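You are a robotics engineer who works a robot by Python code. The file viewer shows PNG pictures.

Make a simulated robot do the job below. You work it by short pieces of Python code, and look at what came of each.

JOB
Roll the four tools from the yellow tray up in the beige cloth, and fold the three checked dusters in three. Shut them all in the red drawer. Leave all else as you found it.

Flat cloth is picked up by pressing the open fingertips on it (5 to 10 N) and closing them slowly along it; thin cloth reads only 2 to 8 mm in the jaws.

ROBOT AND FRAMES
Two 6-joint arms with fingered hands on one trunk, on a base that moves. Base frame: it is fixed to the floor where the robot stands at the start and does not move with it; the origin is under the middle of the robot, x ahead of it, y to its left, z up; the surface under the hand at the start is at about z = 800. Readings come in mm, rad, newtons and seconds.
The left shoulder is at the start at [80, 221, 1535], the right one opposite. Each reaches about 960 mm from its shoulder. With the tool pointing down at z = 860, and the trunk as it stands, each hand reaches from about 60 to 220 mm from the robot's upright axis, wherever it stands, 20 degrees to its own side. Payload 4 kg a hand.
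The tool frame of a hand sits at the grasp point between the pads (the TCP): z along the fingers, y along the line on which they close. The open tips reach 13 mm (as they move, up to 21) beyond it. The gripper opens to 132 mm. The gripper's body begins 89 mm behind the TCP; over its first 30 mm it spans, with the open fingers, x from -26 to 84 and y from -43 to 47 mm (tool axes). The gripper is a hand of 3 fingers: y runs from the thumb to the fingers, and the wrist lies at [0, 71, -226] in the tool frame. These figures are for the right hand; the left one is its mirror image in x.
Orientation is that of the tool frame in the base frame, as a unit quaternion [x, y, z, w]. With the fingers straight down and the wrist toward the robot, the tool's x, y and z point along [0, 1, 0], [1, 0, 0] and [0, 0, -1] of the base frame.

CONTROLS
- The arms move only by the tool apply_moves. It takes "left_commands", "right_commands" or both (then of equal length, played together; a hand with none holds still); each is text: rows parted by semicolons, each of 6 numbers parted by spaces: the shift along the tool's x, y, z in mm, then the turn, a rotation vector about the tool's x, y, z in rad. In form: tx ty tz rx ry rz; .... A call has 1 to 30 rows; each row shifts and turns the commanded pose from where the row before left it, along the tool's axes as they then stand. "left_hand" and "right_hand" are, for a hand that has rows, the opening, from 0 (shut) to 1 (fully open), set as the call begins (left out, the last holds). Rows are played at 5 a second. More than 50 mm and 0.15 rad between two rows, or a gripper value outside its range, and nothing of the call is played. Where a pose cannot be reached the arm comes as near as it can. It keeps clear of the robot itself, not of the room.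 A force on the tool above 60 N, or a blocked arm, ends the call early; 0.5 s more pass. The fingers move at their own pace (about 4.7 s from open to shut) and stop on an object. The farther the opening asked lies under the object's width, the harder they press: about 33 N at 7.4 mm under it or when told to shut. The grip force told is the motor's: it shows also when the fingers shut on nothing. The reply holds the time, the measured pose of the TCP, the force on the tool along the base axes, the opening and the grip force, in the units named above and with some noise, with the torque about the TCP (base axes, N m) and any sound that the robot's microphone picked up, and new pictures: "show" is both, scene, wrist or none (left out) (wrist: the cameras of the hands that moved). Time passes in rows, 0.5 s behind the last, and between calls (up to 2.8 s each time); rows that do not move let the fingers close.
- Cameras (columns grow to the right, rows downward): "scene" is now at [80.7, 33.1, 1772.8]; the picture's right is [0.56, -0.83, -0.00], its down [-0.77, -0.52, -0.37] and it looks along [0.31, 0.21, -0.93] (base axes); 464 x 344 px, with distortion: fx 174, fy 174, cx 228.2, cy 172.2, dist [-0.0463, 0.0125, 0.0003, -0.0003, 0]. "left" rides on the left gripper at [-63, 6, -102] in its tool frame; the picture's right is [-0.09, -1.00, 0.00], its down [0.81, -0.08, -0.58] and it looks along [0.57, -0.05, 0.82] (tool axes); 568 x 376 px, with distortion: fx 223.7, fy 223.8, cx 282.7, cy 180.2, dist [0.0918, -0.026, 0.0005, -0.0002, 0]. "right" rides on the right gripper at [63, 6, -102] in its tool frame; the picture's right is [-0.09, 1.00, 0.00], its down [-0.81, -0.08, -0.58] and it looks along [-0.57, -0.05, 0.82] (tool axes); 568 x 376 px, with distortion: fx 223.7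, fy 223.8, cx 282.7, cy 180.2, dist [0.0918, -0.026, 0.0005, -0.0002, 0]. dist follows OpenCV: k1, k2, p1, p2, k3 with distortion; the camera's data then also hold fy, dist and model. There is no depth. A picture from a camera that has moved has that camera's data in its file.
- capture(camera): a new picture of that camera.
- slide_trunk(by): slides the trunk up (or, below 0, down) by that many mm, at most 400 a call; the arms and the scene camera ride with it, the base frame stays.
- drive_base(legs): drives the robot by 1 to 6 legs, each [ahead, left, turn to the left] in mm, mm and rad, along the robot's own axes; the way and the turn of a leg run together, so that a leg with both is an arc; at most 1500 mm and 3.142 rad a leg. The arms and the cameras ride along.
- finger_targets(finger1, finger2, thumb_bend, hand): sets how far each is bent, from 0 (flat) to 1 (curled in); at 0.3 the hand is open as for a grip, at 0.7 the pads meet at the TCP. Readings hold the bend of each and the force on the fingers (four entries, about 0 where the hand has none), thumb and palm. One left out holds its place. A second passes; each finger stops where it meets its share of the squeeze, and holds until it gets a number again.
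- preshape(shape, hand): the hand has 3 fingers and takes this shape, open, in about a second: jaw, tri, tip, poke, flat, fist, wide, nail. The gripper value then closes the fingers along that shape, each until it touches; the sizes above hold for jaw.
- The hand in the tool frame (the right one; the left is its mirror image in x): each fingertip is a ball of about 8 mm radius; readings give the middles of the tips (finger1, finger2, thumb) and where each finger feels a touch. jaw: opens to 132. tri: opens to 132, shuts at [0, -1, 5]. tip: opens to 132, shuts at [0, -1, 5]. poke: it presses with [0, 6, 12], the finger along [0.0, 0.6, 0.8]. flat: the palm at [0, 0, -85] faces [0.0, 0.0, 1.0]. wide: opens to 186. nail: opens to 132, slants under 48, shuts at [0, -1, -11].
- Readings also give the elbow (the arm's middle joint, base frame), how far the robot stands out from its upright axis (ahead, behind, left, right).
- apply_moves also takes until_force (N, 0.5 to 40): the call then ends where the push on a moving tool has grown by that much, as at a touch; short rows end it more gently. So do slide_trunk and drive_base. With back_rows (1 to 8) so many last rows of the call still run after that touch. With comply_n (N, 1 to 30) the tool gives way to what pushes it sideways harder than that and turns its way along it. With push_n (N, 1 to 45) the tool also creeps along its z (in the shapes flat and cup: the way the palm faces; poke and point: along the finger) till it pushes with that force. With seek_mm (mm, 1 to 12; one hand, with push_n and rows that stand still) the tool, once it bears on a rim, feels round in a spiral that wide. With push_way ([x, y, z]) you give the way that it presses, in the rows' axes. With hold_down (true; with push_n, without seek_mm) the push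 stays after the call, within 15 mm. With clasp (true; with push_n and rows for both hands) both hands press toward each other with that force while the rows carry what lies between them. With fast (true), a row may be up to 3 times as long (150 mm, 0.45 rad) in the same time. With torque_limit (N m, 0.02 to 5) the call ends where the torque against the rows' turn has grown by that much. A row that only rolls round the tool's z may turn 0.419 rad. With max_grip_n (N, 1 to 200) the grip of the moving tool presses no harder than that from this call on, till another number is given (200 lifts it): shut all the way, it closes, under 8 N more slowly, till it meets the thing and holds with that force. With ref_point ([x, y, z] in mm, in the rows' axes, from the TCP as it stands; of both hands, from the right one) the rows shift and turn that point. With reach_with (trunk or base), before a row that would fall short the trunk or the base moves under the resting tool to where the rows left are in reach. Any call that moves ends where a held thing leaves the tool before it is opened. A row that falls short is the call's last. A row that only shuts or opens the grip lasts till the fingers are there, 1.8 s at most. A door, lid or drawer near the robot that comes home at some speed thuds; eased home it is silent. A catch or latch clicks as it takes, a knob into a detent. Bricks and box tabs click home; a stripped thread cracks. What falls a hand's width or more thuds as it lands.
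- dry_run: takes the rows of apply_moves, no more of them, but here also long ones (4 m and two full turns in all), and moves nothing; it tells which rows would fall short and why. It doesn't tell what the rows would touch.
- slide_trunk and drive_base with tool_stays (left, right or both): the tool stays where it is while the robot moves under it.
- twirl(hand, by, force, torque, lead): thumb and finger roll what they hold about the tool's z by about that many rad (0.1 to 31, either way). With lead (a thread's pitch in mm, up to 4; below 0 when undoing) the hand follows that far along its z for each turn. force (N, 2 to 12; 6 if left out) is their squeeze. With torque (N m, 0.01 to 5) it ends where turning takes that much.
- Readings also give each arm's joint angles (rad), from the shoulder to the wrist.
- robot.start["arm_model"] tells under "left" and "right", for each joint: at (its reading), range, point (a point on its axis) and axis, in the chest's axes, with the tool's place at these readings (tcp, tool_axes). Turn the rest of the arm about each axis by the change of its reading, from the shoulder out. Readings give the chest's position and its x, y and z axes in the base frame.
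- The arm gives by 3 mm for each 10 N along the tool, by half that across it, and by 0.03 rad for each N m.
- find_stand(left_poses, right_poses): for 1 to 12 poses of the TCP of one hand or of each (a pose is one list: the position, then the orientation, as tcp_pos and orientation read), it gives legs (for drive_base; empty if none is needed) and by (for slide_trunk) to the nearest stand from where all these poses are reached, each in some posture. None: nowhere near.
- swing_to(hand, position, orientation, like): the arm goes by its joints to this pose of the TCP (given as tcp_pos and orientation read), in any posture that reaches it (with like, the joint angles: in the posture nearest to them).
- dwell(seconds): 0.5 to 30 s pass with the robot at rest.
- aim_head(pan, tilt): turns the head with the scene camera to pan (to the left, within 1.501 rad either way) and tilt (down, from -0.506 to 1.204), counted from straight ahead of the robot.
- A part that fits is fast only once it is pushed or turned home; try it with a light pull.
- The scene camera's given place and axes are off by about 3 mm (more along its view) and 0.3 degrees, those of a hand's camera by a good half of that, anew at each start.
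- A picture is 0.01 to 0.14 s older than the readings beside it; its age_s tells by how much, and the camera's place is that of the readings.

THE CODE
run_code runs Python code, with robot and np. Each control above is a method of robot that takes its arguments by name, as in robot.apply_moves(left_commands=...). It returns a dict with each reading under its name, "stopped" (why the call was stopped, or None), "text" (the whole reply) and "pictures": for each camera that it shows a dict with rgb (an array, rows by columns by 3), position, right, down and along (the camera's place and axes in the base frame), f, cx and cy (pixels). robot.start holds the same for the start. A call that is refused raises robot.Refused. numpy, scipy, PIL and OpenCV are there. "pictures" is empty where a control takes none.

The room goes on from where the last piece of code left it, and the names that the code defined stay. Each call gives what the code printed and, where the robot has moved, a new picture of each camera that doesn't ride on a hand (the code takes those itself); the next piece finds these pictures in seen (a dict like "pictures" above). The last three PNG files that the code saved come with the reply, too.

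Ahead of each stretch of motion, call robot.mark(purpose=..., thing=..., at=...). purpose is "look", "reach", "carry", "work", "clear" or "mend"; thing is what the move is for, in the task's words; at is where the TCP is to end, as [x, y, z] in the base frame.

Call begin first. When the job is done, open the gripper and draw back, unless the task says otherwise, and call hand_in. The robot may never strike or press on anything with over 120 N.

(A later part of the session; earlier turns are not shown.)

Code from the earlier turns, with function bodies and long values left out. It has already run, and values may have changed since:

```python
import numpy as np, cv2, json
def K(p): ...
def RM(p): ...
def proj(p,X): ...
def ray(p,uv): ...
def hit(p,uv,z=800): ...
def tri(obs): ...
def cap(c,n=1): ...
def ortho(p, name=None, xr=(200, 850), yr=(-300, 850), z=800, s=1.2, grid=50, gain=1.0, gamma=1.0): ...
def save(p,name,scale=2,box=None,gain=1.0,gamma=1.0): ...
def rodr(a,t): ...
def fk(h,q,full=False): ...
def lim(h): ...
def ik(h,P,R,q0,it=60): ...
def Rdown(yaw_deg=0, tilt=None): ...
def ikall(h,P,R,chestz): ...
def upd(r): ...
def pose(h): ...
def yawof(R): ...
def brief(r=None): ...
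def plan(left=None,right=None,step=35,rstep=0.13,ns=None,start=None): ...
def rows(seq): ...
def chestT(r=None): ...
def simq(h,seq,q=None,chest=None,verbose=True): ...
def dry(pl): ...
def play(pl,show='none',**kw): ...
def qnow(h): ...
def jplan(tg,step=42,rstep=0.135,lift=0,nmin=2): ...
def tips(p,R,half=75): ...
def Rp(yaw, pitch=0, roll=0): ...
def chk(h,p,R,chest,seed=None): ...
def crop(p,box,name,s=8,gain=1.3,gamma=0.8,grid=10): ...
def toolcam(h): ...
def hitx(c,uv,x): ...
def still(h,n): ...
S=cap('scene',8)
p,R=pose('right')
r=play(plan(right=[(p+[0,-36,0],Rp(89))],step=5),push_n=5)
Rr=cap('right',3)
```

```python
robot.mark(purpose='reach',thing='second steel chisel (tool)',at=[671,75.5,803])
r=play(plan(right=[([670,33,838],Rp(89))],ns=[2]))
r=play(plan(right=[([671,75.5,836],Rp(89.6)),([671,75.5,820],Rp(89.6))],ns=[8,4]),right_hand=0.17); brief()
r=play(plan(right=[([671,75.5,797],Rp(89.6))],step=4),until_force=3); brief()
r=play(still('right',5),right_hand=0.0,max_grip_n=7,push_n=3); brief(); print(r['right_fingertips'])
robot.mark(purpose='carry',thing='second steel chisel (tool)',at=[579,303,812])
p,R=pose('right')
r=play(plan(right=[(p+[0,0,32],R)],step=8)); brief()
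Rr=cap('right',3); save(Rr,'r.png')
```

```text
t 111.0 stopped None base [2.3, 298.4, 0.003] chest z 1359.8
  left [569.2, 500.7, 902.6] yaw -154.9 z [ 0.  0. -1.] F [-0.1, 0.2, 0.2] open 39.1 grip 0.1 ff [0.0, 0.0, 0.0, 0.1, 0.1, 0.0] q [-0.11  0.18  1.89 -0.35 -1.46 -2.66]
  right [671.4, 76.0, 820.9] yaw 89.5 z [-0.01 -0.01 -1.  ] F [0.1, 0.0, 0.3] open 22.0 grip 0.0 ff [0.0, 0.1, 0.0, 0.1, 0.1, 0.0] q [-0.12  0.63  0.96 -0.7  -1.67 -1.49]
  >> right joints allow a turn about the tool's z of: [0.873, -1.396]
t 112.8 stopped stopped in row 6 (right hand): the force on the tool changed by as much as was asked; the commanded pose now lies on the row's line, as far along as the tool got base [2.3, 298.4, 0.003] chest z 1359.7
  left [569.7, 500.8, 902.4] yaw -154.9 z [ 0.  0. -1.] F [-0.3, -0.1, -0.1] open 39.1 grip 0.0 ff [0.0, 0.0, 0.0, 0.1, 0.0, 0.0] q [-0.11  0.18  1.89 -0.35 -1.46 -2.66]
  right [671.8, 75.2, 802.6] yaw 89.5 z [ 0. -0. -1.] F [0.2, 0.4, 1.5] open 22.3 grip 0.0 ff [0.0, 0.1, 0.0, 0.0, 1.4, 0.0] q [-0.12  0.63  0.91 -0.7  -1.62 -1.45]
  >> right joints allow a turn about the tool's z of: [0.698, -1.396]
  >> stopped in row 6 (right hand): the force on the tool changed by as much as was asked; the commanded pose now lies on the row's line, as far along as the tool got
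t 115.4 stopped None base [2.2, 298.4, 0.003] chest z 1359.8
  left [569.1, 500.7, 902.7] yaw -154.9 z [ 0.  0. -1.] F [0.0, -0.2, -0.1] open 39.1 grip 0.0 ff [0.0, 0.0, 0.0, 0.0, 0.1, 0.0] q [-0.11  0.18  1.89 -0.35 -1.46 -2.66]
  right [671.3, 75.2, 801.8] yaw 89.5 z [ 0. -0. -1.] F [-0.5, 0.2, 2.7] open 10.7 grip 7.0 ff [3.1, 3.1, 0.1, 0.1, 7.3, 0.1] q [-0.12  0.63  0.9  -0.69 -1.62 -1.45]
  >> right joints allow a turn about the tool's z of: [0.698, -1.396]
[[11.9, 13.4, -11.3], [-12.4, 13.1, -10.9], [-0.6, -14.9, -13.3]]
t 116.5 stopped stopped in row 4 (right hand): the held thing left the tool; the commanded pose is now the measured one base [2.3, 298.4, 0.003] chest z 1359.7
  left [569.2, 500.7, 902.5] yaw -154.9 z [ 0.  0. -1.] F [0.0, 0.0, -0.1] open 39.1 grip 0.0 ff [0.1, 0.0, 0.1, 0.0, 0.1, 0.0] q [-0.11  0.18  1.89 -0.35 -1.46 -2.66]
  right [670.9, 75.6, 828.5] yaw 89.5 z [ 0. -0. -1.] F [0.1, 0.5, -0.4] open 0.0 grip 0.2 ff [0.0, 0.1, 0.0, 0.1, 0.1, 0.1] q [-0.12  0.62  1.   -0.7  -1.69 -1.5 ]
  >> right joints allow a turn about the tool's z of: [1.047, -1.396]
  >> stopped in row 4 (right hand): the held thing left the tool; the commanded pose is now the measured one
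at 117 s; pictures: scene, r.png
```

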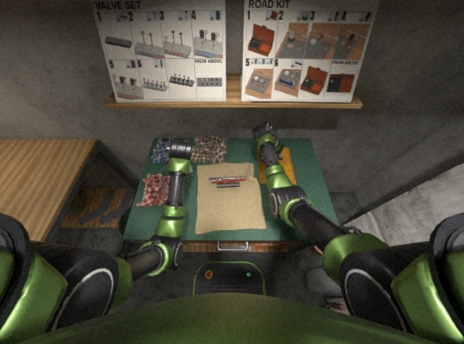

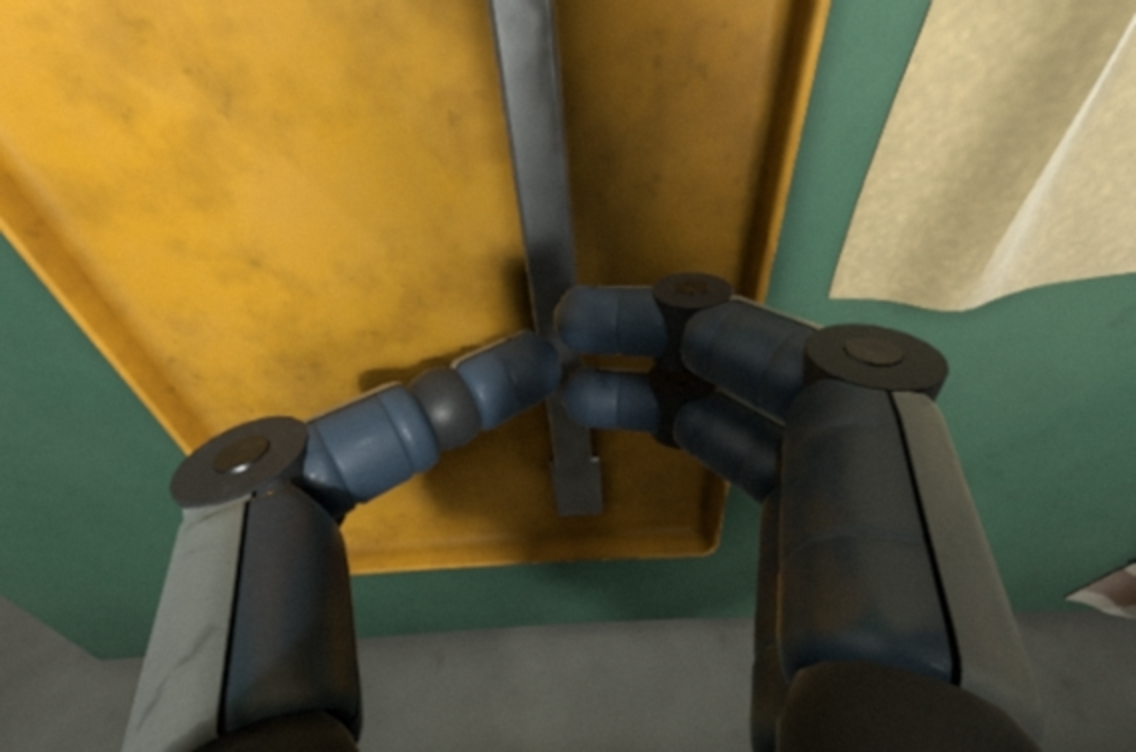

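```python
robot.mark(purpose='mend',thing='second steel chisel (tool)',at=[671,75.5,817])
print(np.round(hit(Rr,[(262,2),(290,256)],814),1))
r=play(plan(right=[([671,75.5,846],Rp(89.6))],ns=[2]))
r=upd(robot.preshape(shape='jaw',hand='right'))
c=hit(Rr,[(262,2),(290,256)],814); yc=np.interp(671,c[:,0],c[:,1]); ang=np.degrees(np.arctan2(c[1,1]-c[0,1],c[1,0]-c[0,0]))
r=play(plan(right=[([671,yc,844],Rp(90+ang)),([671,yc,832],Rp(90+ang))],ns=[11,5]),right_hand=0.17); brief()
r=play(plan(right=[([671,yc,812],Rp(90+ang))],step=4),until_force=4); brief()
r=play(still('right',5),right_hand=0.0,max_grip_n=12,push_n=6); brief(); print(r['right_fingertips'])
robot.mark(purpose='carry',thing='second steel chisel (tool)',at=[579,303,826])
p,R=pose('right')
r=play(plan(right=[(p+[0,0,28],R)],step=7)); brief()
Rr=cap('right',3); save(Rr,'r.png')
```

```text
[[603.5  74.3 814. ]
 [767.   72.  814. ]]
t 123.9 stopped None base [2.3, 298.4, 0.003] chest z 1359.8
  left [569.3, 500.7, 902.5] yaw -154.9 z [ 0.  0. -1.] F [-0.2, -0.2, -0.1] open 39.1 grip 0.0 ff [0.1, 0.1, 0.0, 0.0, 0.0, 0.0] q [-0.11  0.18  1.89 -0.35 -1.46 -2.66]
  right [670.8, 73.4, 832.2] yaw 89.5 z [ 0. -0. -1.] F [0.0, -0.2, 0.3] open 21.5 grip 0.1 ff [0.1, 0.1, 0.0, 0.0, 0.1, 0.1] q [-0.12  0.62  1.02 -0.7  -1.7  -1.52]
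  >> right joints allow a turn about the tool's z of: [1.047, -1.396]
t 125.7 stopped stopped in row 6 (right hand): the force on the tool changed by as much as was asked; the commanded pose now lies on the row's line, as far along as the tool got base [2.3, 298.4, 0.003] chest z 1359.7
  left [569.7, 500.7, 902.5] yaw -154.9 z [ 0.  0. -1.] F [0.1, -0.1, -0.3] open 39.1 grip 0.0 ff [0.0, 0.0, 0.0, 0.0, 0.0, 0.0] q [-0.11  0.18  1.89 -0.35 -1.46 -2.66]
  right [671.6, 73.7, 818.8] yaw 89.1 z [-0.01  0.   -1.  ] F [0.0, 0.0, 0.5] open 21.5 grip 0.0 ff [0.0, 0.1, 0.0, 0.0, 0.2, 0.1] q [-0.12  0.63  0.95 -0.7  -1.67 -1.48]
  >> right joints allow a turn about the tool's z of: [0.873, -1.396]
  >> stopped in row 6 (right hand): the force on the tool changed by as much as was asked; the commanded pose now lies on the row's line, as far along as the tool got
t 127.6 stopped None base [2.3, 298.4, 0.003] chest z 1359.8
  left [569.0, 500.9, 902.6] yaw -154.9 z [ 0.  0. -1.] F [-0.1, -0.5, -0.2] open 39.1 grip 0.1 ff [0.0, 0.1, 0.0, 0.0, 0.0, 0.0] q [-0.11  0.18  1.89 -0.35 -1.46 -2.66]
  right [671.5, 73.7, 818.1] yaw 89.1 z [-0.  0. -1.] F [0.5, 0.2, 5.7] open 10.7 grip 12.3 ff [8.2, 9.0, 0.0, 0.0, 12.2, 0.0] q [-0.11  0.63  0.95 -0.7  -1.66 -1.48]
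  >> right joints allow a turn about the tool's z of: [0.873, -1.396]
[[11.8, 11.8, 5.2], [-11.7, 12.1, 4.9], [0.2, -14.2, 2.8]]
t 128.9 stopped None base [2.3, 298.4, 0.003] chest z 1359.7
  left [569.2, 500.7, 902.7] yaw -154.9 z [ 0.  0. -1.] F [0.3, -0.3, 0.1] open 39.1 grip 0.0 ff [0.1, 0.1, 0.0, 0.0, 0.0, 0.0] q [-0.11  0.18  1.89 -0.35 -1.46 -2.66]
  right [670.7, 73.2, 843.1] yaw 89.1 z [-0.01  0.   -1.  ] F [0.0, -0.3, -1.8] open 8.1 grip 12.1 ff [3.4, 3.0, 0.0, 0.0, 8.3, 0.0] q [-0.11  0.62  1.04 -0.7  -1.73 -1.53]
  >> right joints allow a turn about the tool's z of: [1.92, -1.396]
at 129 s; pictures: scene, r.png
```

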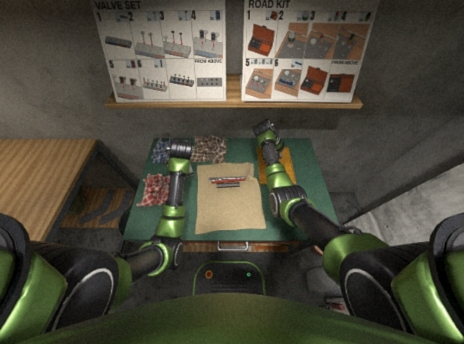

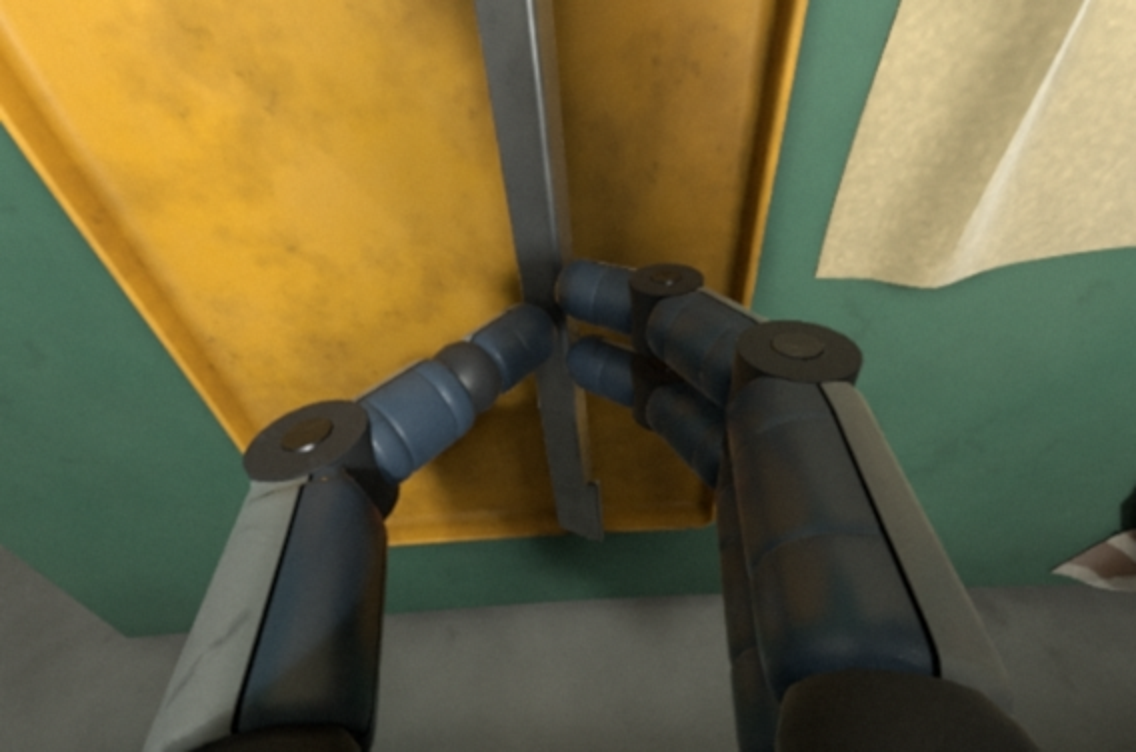

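```python
pl=plan(right=[([655,110,852],Rp(104)),([590,262,856],Rp(172)),([575,303,845],Rp(184))],step=[24,28,20])
r=play(pl); brief()
if not r['stopped']:
    r=play(plan(right=[([575,303,815],Rp(184))],step=5),until_force=3); brief()
Rr=cap('right',3); save(Rr,'r.png')
```

```text
t 132.6 stopped None base [2.3, 298.4, 0.003] chest z 1359.7
  left [569.3, 501.1, 902.4] yaw -154.9 z [ 0.  0. -1.] F [0.0, -0.6, 0.0] open 39.1 grip 0.0 ff [0.1, 0.0, 0.0, 0.0, 0.0, 0.0] q [-0.11  0.18  1.89 -0.35 -1.46 -2.66]
  right [576.2, 303.6, 845.1] yaw -176.1 z [-0.    0.01 -1.  ] F [0.4, -0.9, -1.5] open 7.8 grip 11.9 ff [4.5, 3.7, 0.0, 0.0, 10.1, 0.0] q [-0.48  0.28  1.59 -0.27 -1.22 -2.72]
  >> right joints allow a turn about the tool's z of: [1.571, -0.175]
t 134.3 stopped stopped in row 6 (right hand): the force on the tool changed by as much as was asked; the commanded pose now lies on the row's line, as far along as the tool got base [2.2, 298.4, 0.003] chest z 1359.7
  left [569.7, 501.2, 902.3] yaw -154.9 z [ 0.  0. -1.] F [-0.1, 0.1, 0.0] open 39.1 grip 0.0 ff [0.0, 0.1, 0.0, 0.0, 0.0, 0.1] q [-0.11  0.19  1.88 -0.35 -1.45 -2.66]
  right [575.4, 303.0, 828.7] yaw -176.2 z [ 0.01 -0.   -1.  ] F [0.0, 0.2, 0.5] open 8.1 grip 12.0 ff [5.3, 4.0, 0.1, 0.1, 11.6, 0.0] q [-0.48  0.26  1.56 -0.29 -1.18 -2.7 ]
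  >> right joints allow a turn about the tool's z of: [1.571, -0.175]
  >> stopped in row 6 (right hand): the force on the tool changed by as much as was asked; the commanded pose now lies on the row's line, as far along as the tool got
at 135 s; pictures: scene, r.png
```

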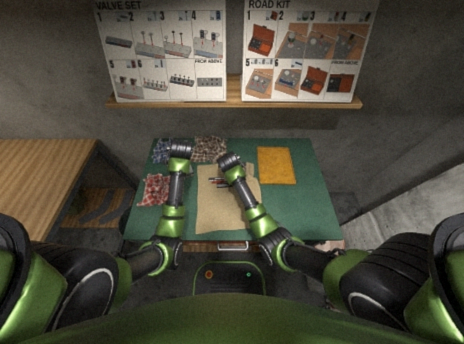

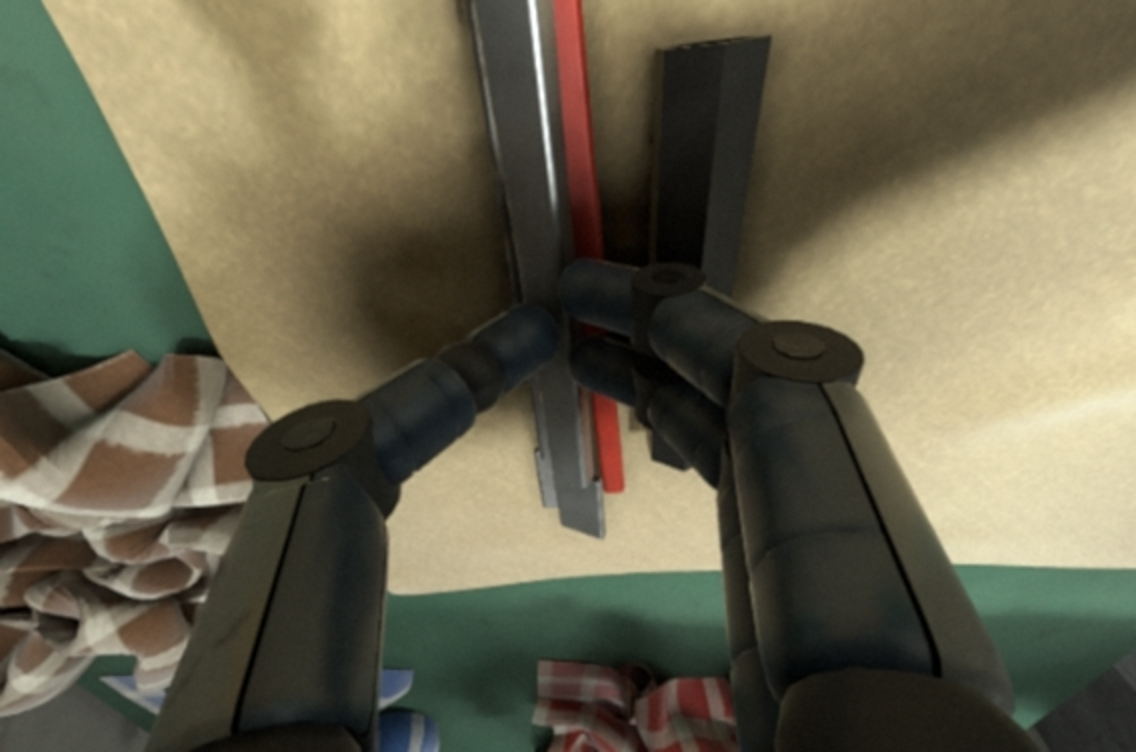

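```python
robot.mark(purpose='clear',thing='second steel chisel (tool)',at=[577,300,856])
r=play(still('right',2),right_hand=0.2)
robot.mark(purpose='reach',thing='far edge of the beige cloth',at=[658,232,813])
pl=plan(right=[([578,301,856],Rp(184)),([640,245,856],Rp(183)),([658,232,845],Rp(183))],left=[([585,485,895],Rp(200)),([635,420,858],Rp(187)),([648,408,845],Rp(184))],step=[16,28,20])
for h in pl: simq(h,pl[h])
r=play(pl,left_hand=0.2); brief()
Rr=cap('right',4); L=cap('left',4)
ortho(Rr,'o.png',xr=(500,740),yr=(130,440),z=802,s=3.5,grid=20,gain=1.1,gamma=0.9)
ortho(L,'o2.png',xr=(500,740),yr=(200,510),z=802,s=3.5,grid=20,gain=1.2,gamma=0.9)
```

```text
left rows 8 worst err 0.2 min margin 0.18 end q [-0.23  0.37  1.45 -0.21 -1.15 -2.83]
right rows 8 worst err 0.3 min margin 0.12 end q [-0.29  0.42  1.37 -0.17 -1.11 -2.88]
t 138.2 stopped None base [2.3, 298.4, 0.003] chest z 1359.8
  left [647.7, 407.2, 845.1] yaw -175.9 z [ 0. -0. -1.] F [-0.2, 0.0, -0.1] open 27.3 grip 0.1 ff [0.1, 0.0, 0.1, 0.1, 0.0, 0.0] q [-0.23  0.36  1.47 -0.21 -1.16 -2.82]
  right [658.8, 230.9, 845.0] yaw -176.8 z [-0. -0. -1.] F [0.1, -0.2, 0.2] open 27.0 grip 0.1 ff [0.0, 0.1, 0.1, 0.0, 0.0, 0.0] q [-0.29  0.42  1.38 -0.17 -1.12 -2.89]
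  >> left joints allow a turn about the tool's z of: [0.0, -1.92]
  >> right joints allow a turn about the tool's z of: [2.443, 0.0]
at 138 s; pictures: scene, o.png, o2.png
```

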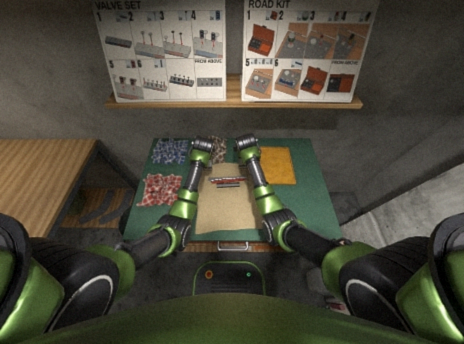

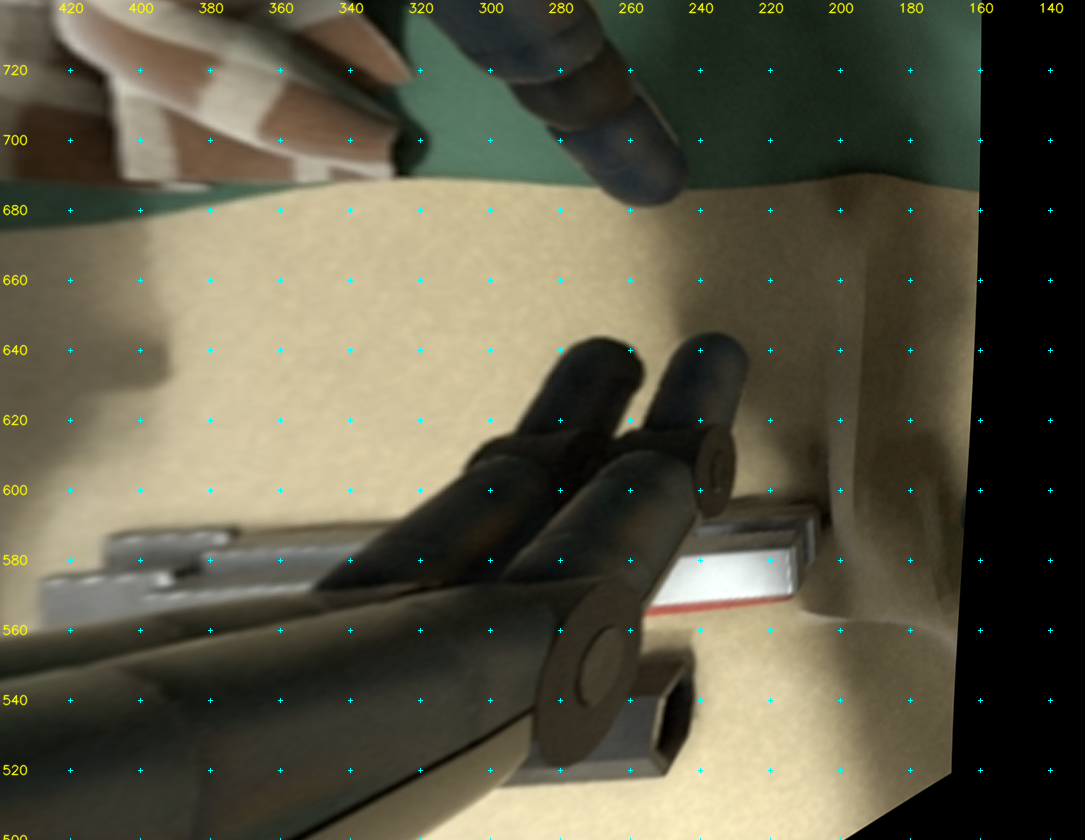

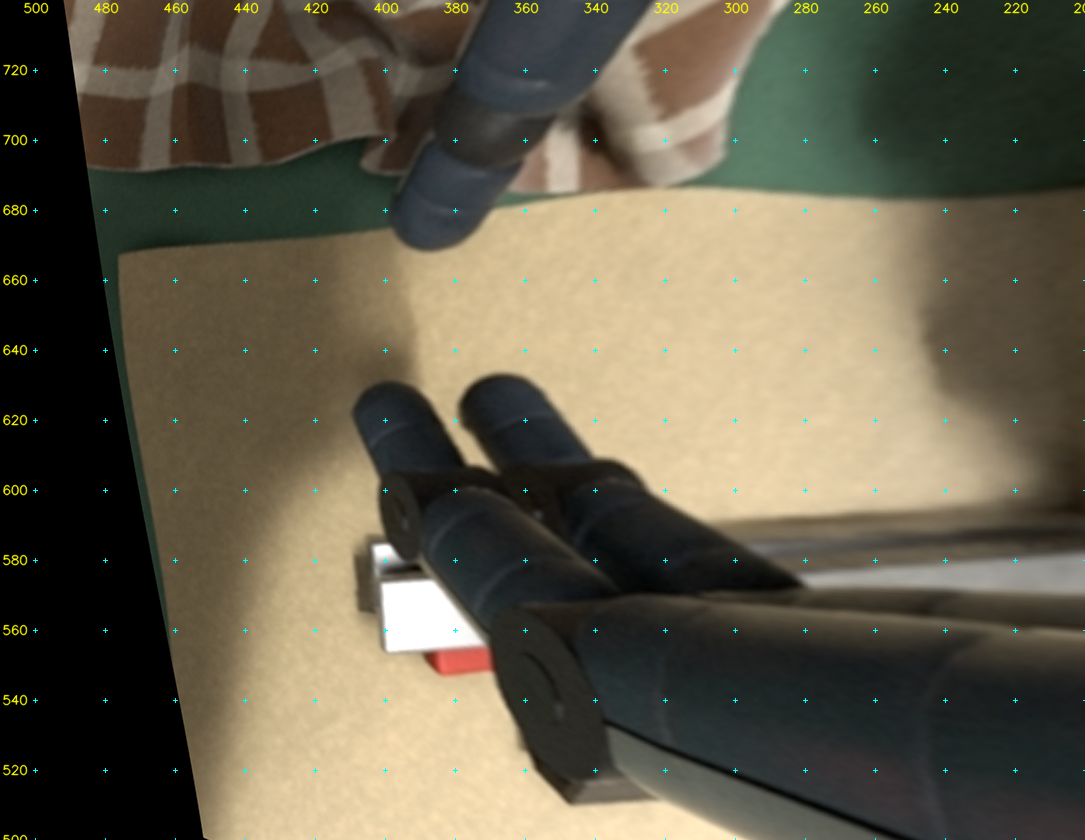

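```python
r=play(plan(right=[([657,232,822],Rp(183)),([657,232,812],Rp(183))],left=[([645.5,408,822],Rp(184)),([645.5,408,812],Rp(184))],step=[12,4])); brief()
r=play(still(['left','right'],3),push_n=7); brief()
r=play(still(['left','right'],5),left_hand=0.0,right_hand=0.0,max_grip_n=25,push_n=7); brief()
print(r['left_fingertips'],r['right_fingertips'])
Rr=cap('right',3); L=cap('left',3); save(Rr,'r.png'); save(L,'l.png')
```

```text
t 139.6 stopped None base [2.3, 298.4, 0.003] chest z 1360.0
  left [645.7, 408.6, 815.0] yaw -176.0 z [ 0.  0. -1.] F [-0.5, 0.3, 4.7] open 27.5 grip 0.1 ff [0.0, 0.1, 0.1, 0.1, 0.0, 0.0] q [-0.23  0.35  1.4  -0.22 -1.08 -2.8 ]
  right [656.9, 232.4, 814.7] yaw -176.8 z [ 0.01 -0.   -1.  ] F [0.5, -0.3, 4.2] open 27.3 grip 0.0 ff [0.0, 0.0, 0.0, 0.1, 0.1, 0.0] q [-0.3   0.4   1.31 -0.18 -1.03 -2.87]
  >> left joints allow a turn about the tool's z of: [0.0, -3.316]
  >> right joints allow a turn about the tool's z of: [2.094, 0.0]
t 140.9 stopped None base [2.2, 298.4, 0.003] chest z 1359.8
  left [645.6, 408.6, 815.1] yaw -176.1 z [-0.    0.01 -1.  ] F [-2.2, 0.7, 8.2] open 26.7 grip 0.1 ff [0.1, 0.0, 0.0, 0.0, 0.0, 0.0] q [-0.23  0.35  1.39 -0.22 -1.08 -2.81]
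  right [657.3, 232.4, 815.1] yaw -176.8 z [ 0.01 -0.   -1.  ] F [-1.0, -1.0, 7.9] open 24.6 grip 0.0 ff [0.0, 0.1, 0.1, 0.1, 0.1, 0.0] q [-0.29  0.41  1.31 -0.18 -1.03 -2.87]
  >> left joints allow a turn about the tool's z of: [0.0, -3.316]
  >> right joints allow a turn about the tool's z of: [2.094, 0.0]
t 143.3 stopped stopped in row 1 (left hand): the held thing left the tool; the commanded pose is now the measured one base [2.3, 298.4, 0.003] chest z 1359.8
  left [647.0, 408.4, 814.4] yaw -176.0 z [ 0.  0. -1.] F [0.0, 0.4, 4.8] open 0.0 grip 0.1 ff [0.0, 0.0, 0.0, 0.0, 0.0, 0.0] q [-0.23  0.35  1.4  -0.22 -1.07 -2.8 ]
  right [656.6, 232.9, 812.4] yaw -177.2 z [ 0. -0. -1.] F [0.0, 0.0, 0.8] open 1.2 grip 25.1 ff [0.0, 0.0, 0.0, 0.0, 0.0, 0.1] q [-0.3   0.4   1.31 -0.19 -1.03 -2.86]
  >> left joints allow a turn about the tool's z of: [0.0, -5.76]
  >> right joints allow a turn about the tool's z of: [2.094, 0.0]
  >> stopped in row 1 (left hand): the held thing left the tool; the commanded pose is now the measured one
[[-12.5, 6.7, 4.5], [11.8, 0.8, 6.0], [0.7, -6.0, 3.2]] [[11.2, 7.0, 2.0], [-12.2, 3.9, 2.5], [-0.3, 3.3, -1.5]]
at 143 s; pictures: scene, r.png, l.png
```

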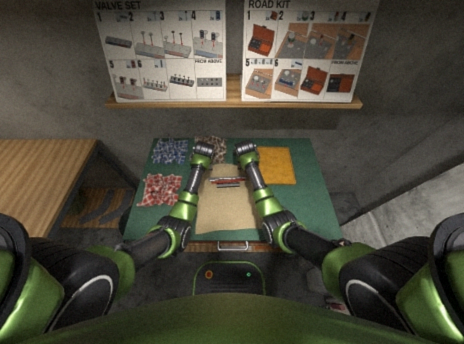

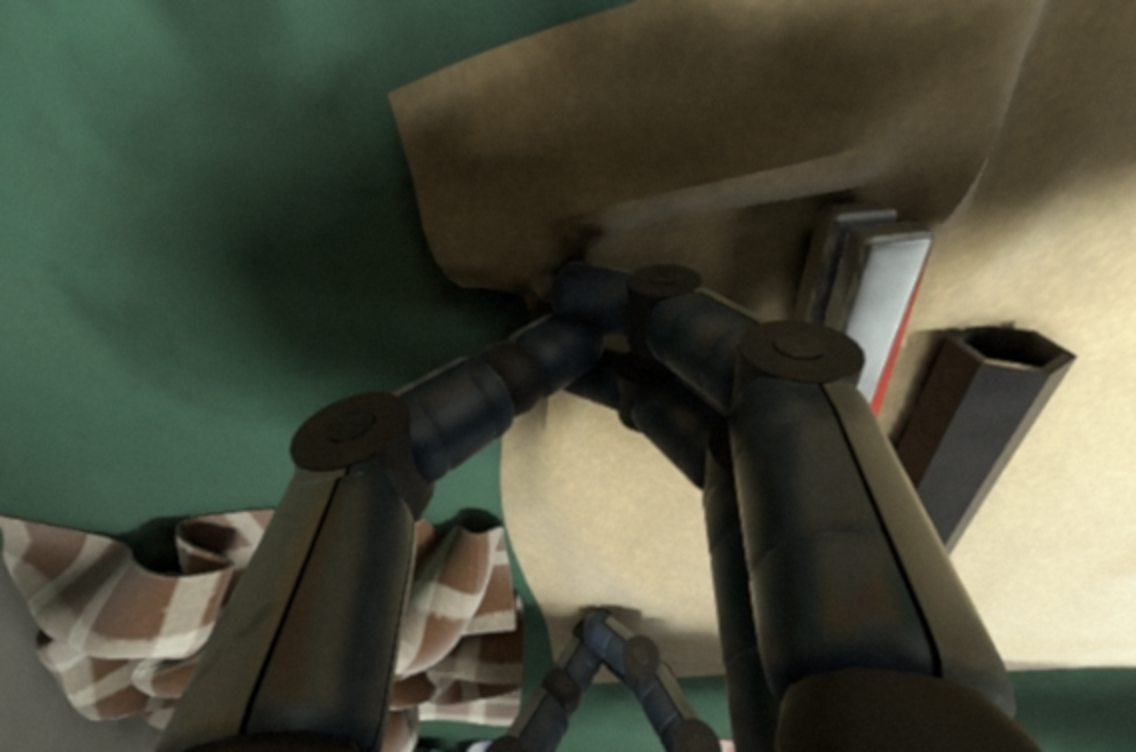

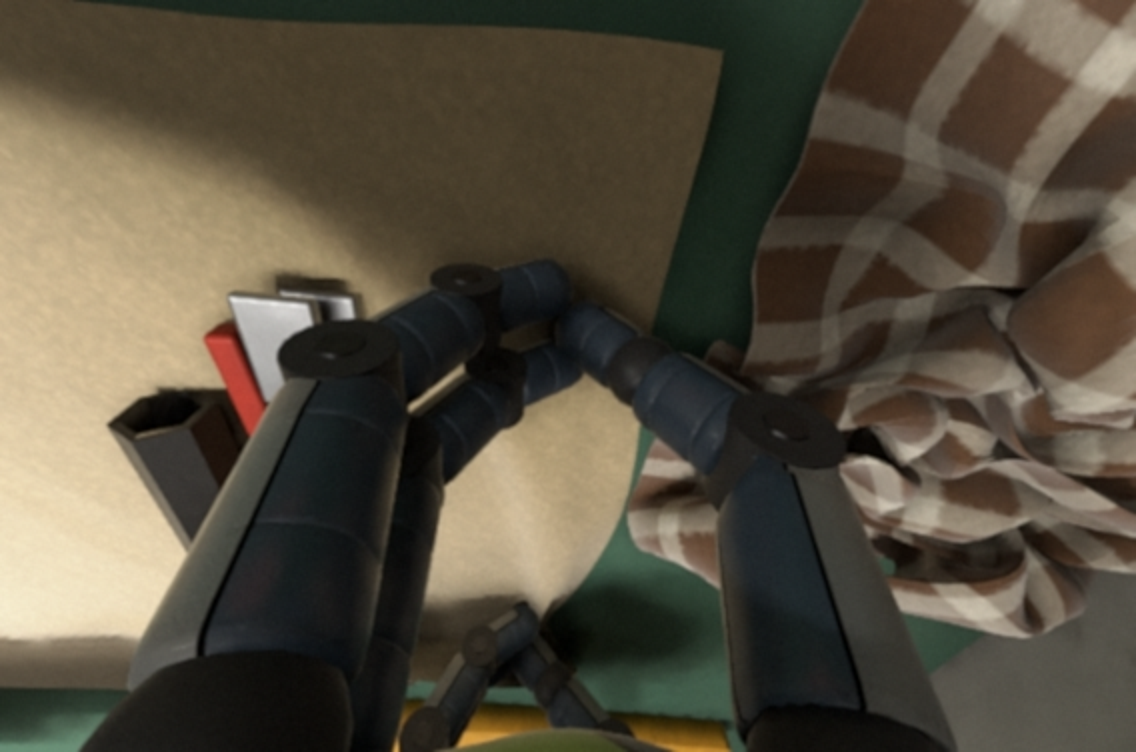

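```python
robot.mark(purpose='mend',thing='far edge of the beige cloth',at=[635,430,814])
r=play(plan(left=[([646,410,825],Rp(184))],ns=[1]))
pl=plan(left=[([635,430,825],Rp(186,-2.5)),([635,430,812],Rp(186,-2.5))],ns=[6,3]); simq('left',pl['left'])
r=play(pl,left_hand=0.31); brief(); print(r['left_fingertips'])
r=play(still('left',3),push_n=9); brief(); print(r['left_fingertips'])
r=play(still('left',8),left_hand=0.14,max_grip_n=7,push_n=9); brief(); print(r['left_fingertips'])
L=cap('left',3); save(L,'l.png')
```

```text
left rows 9 worst err 0.0 min margin 0.17 end q [-0.19  0.34  1.41 -0.2  -1.12 -2.82]
t 147.1 stopped None base [2.3, 298.4, 0.003] chest z 1359.9
  left [635.7, 429.9, 816.0] yaw -173.8 z [-0.04 -0.   -1.  ] F [0.0, 0.5, 7.0] open 40.3 grip 0.0 ff [0.0, 0.0, 0.0, 0.0, 0.0, 0.1] q [-0.19  0.33  1.43 -0.2  -1.13 -2.82]
  right [656.3, 232.9, 812.7] yaw -177.2 z [ 0. -0. -1.] F [0.7, 0.0, 1.2] open 0.0 grip 25.2 ff [0.0, 0.0, 0.0, 0.1, 0.0, 0.0] q [-0.3   0.4   1.31 -0.19 -1.03 -2.85]
  >> left joints allow a turn about the tool's z of: [0.0, -2.094]
[[-12.3, 27.9, 4.5], [12.2, 29.3, 5.9], [-0.3, -28.9, 3.5]]
t 147.9 stopped None base [2.2, 298.4, 0.003] chest z 1359.8
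  left [635.7, 429.9, 815.8] yaw -173.7 z [-0.03 -0.   -1.  ] F [-0.2, 0.4, 8.3] open 40.3 grip 0.1 ff [0.0, 0.0, 0.0, 0.1, 0.2, 0.0] q [-0.19  0.33  1.43 -0.21 -1.13 -2.81]
  right [656.3, 232.9, 812.8] yaw -177.2 z [ 0. -0. -1.] F [0.3, 0.2, 1.7] open 0.0 grip 24.8 ff [0.1, 0.0, 0.0, 0.1, 0.0, 0.0] q [-0.3   0.4   1.31 -0.19 -1.03 -2.85]
  >> left joints allow a turn about the tool's z of: [0.0, -2.094]
[[-12.3, 27.9, 4.5], [12.2, 29.3, 5.9], [-0.3, -28.9, 3.5]]
t 149.4 stopped stopped in row 4 (left hand): the held thing left the tool; the commanded pose is now the measured one base [2.2, 298.4, 0.003] chest z 1359.6
  left [637.0, 429.9, 813.6] yaw -173.8 z [-0.04 -0.   -1.  ] F [0.0, -0.2, -0.1] open 22.9 grip 7.6 ff [0.0, 0.0, 0.0, 0.1, 0.1, 0.1] q [-0.19  0.33  1.43 -0.2  -1.12 -2.81]
  right [656.4, 233.0, 813.0] yaw -177.2 z [ 0. -0. -1.] F [0.2, 0.0, 0.8] open 0.0 grip 25.1 ff [0.1, 0.0, 0.1, 0.0, 0.1, 0.0] q [-0.3   0.4   1.31 -0.19 -1.03 -2.86]
  >> left joints allow a turn about the tool's z of: [0.0, -2.094]
  >> stopped in row 4 (left hand): the held thing left the tool; the commanded pose is now the measured one
[[-12.7, 16.1, 4.6], [12.1, 15.5, 4.2], [0.6, -15.0, 1.4]]
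at 150 s; pictures: scene, l.png
```

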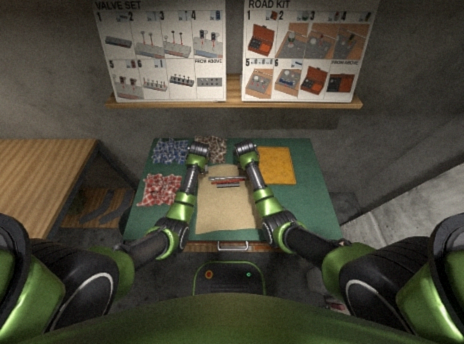

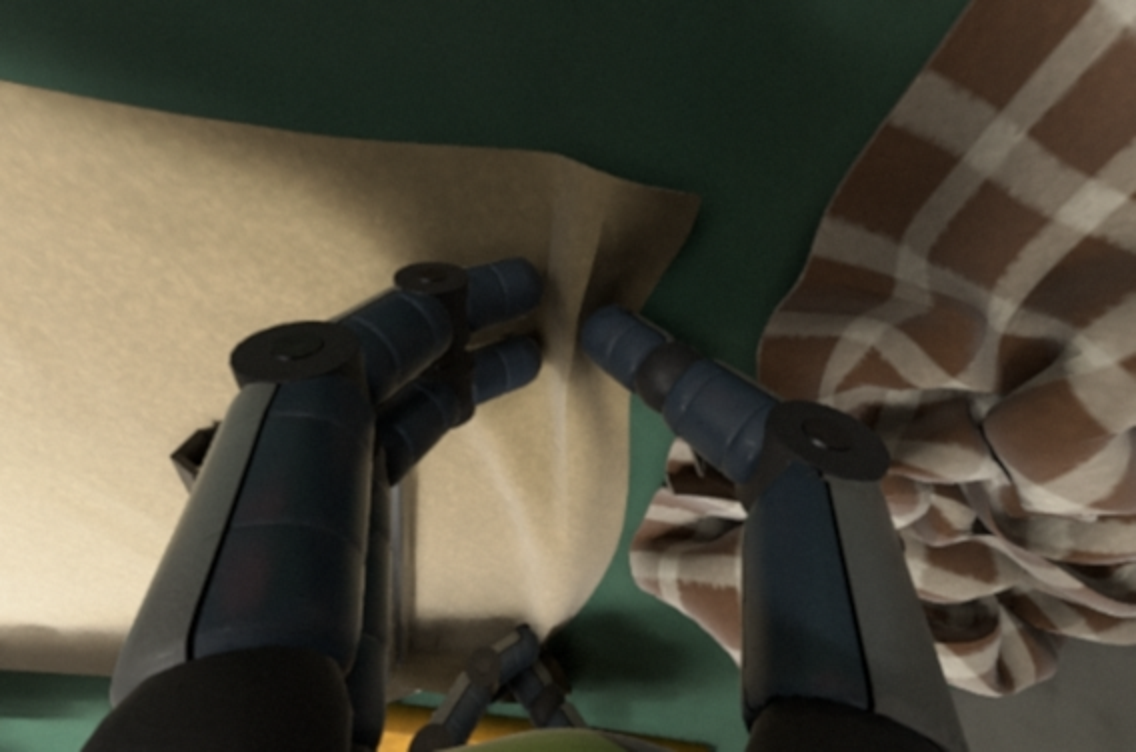

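```python
r=play(still('left',2),push_n=6)
r=play(still('left',4),left_hand=0.0,max_grip_n=25,push_n=6); brief(); print(r['left_fingertips'])
robot.mark(purpose='work',thing='beige cloth: fold its edge over the tools',at=[520,430,825])
pl=plan(left=[([628,431,838],Rp(185))],right=[([645,230,838],Rp(183))],step=9)
r=play(pl); brief()
Rr=cap('right',3); L=cap('left',3); save(Rr,'r.png'); save(L,'l.png')
```

```text
t 153.1 stopped None base [2.2, 298.4, 0.003] chest z 1359.8
  left [638.8, 429.5, 815.9] yaw -173.8 z [-0.03 -0.   -1.  ] F [1.3, -0.2, 6.4] open 0.0 grip 25.1 ff [0.1, 0.1, 0.0, 0.0, 4.8, 0.0] q [-0.19  0.34  1.42 -0.2  -1.12 -2.81]
  right [656.1, 233.2, 813.5] yaw -177.2 z [ 0. -0. -1.] F [0.5, 0.8, 0.3] open 0.0 grip 24.7 ff [0.0, 0.0, 0.0, 0.0, 0.0, 0.0] q [-0.3   0.4   1.31 -0.19 -1.03 -2.86]
  >> left joints allow a turn about the tool's z of: [0.0, -2.094]
[[-11.8, 3.8, 5.8], [12.5, 2.2, 6.5], [-0.4, -7.7, 4.8]]
t 154.5 stopped None base [2.3, 298.4, 0.003] chest z 1359.7
  left [626.5, 431.2, 834.5] yaw -175.1 z [-0.01 -0.   -1.  ] F [-0.1, -0.3, -0.4] open 0.0 grip 25.0 ff [0.1, 0.0, 0.0, 0.0, 0.0, 0.1] q [-0.19  0.29  1.54 -0.19 -1.16 -2.85]
  right [645.7, 230.2, 837.6] yaw -177.2 z [-0.01 -0.   -1.  ] F [0.5, 0.2, -0.3] open 0.0 grip 25.0 ff [0.1, 0.0, 0.0, 0.0, 0.0, 0.0] q [-0.3   0.38  1.42 -0.18 -1.12 -2.88]
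  >> left joints allow a turn about the tool's z of: [0.0, -1.745]
  >> right joints allow a turn about the tool's z of: [2.094, 0.0]
at 160 s; pictures: scene, r.png, l.png
```

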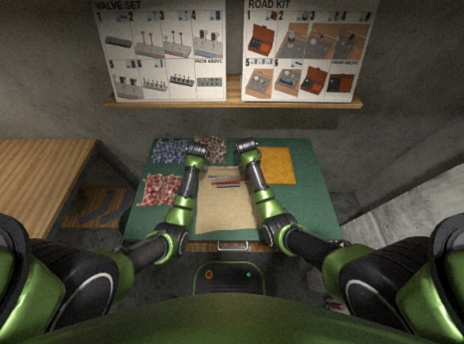

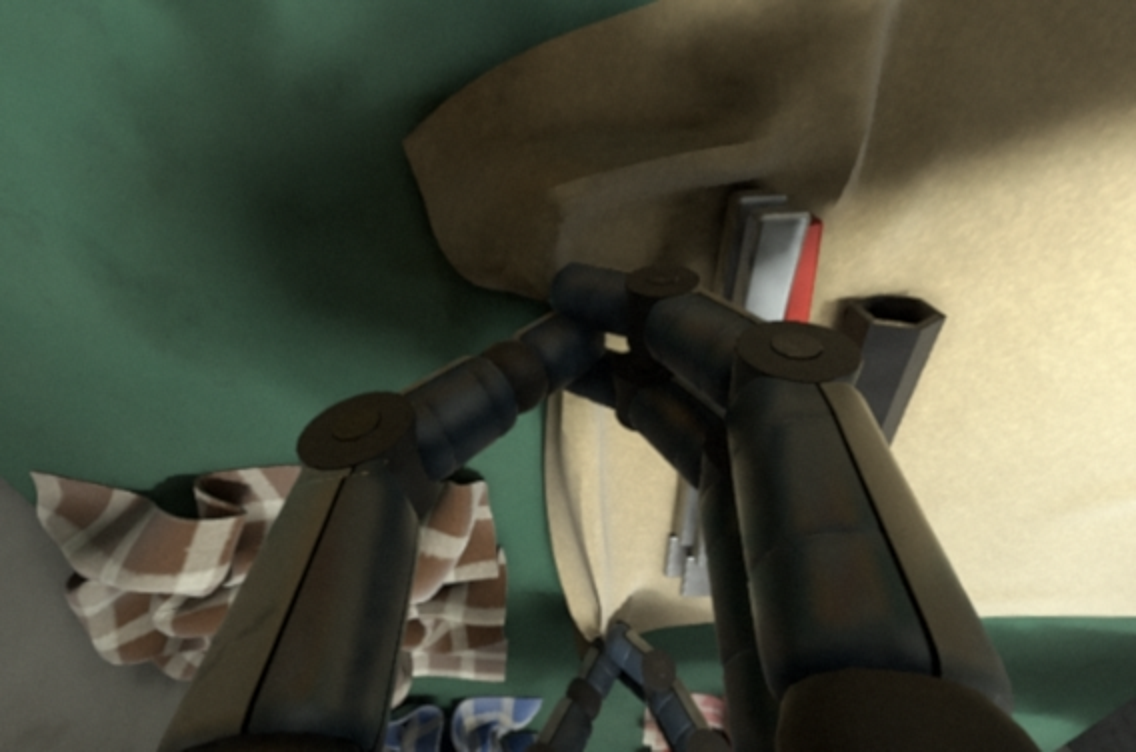

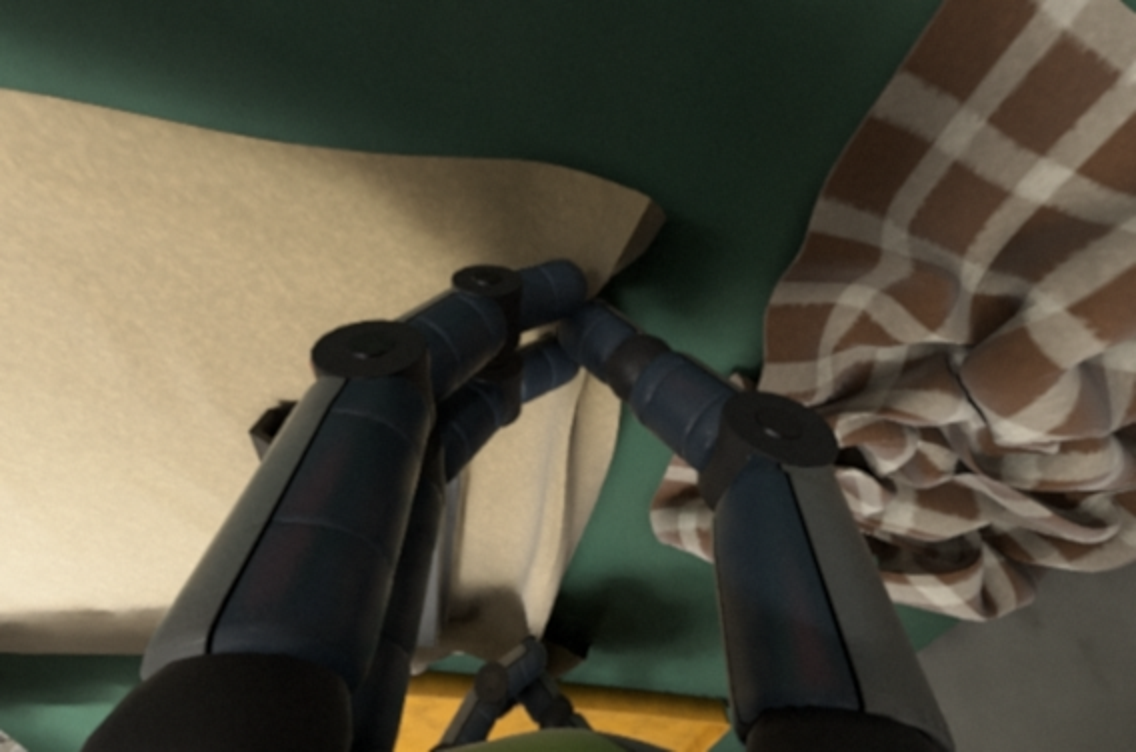

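```python
pl=plan(left=[([605,430,857],Rp(185,3)),([570,428,864],Rp(185,8)),([535,425,853],Rp(185,13)),([510,423,834],Rp(185,16))],
        right=[([620,228,861],Rp(183,3)),([584,226,868],Rp(183,8)),([549,223,855],Rp(183,13)),([523,221,835],Rp(183,16))],step=11)
for h in pl: simq(h,pl[h])
r=play(pl); brief()
Rr=cap('right',3); L=cap('left',3); S=cap('scene',8); save(Rr,'r.png'); save(L,'l.png')
ortho(S,'o2.png',xr=(270,750),yr=(80,520),s=2,z=810,gain=1.1,gamma=0.9)
```

```text
left rows 15 worst err 0.3 min margin 0.15 end q [-0.32 -0.17  1.99 -0.41 -0.92 -2.63]
right rows 15 worst err 0.3 min margin 0.13 end q [-0.42 -0.09  1.92 -0.4  -0.92 -2.69]
t 166.9 stopped None base [2.3, 298.4, 0.003] chest z 1359.8
  left [510.3, 422.7, 833.7] yaw -174.8 z [ 0.28  0.   -0.96] F [0.7, -0.8, -0.7] open 0.0 grip 25.3 ff [0.1, 0.0, 0.0, 0.0, 0.0, 0.1] q [-0.33 -0.17  1.99 -0.42 -0.93 -2.62]
  right [523.1, 220.7, 834.3] yaw -176.7 z [ 0.28  0.   -0.96] F [-0.3, 0.7, -0.3] open 0.0 grip 25.2 ff [0.1, 0.1, 0.1, 0.0, 0.0, 0.0] q [-0.42 -0.1   1.92 -0.39 -0.92 -2.69]
  >> left joints allow a turn about the tool's z of: [0.175, -1.745]
  >> right joints allow a turn about the tool's z of: [1.745, -0.175]
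at 167 s; pictures: scene, r.png, l.png, o2.png
```

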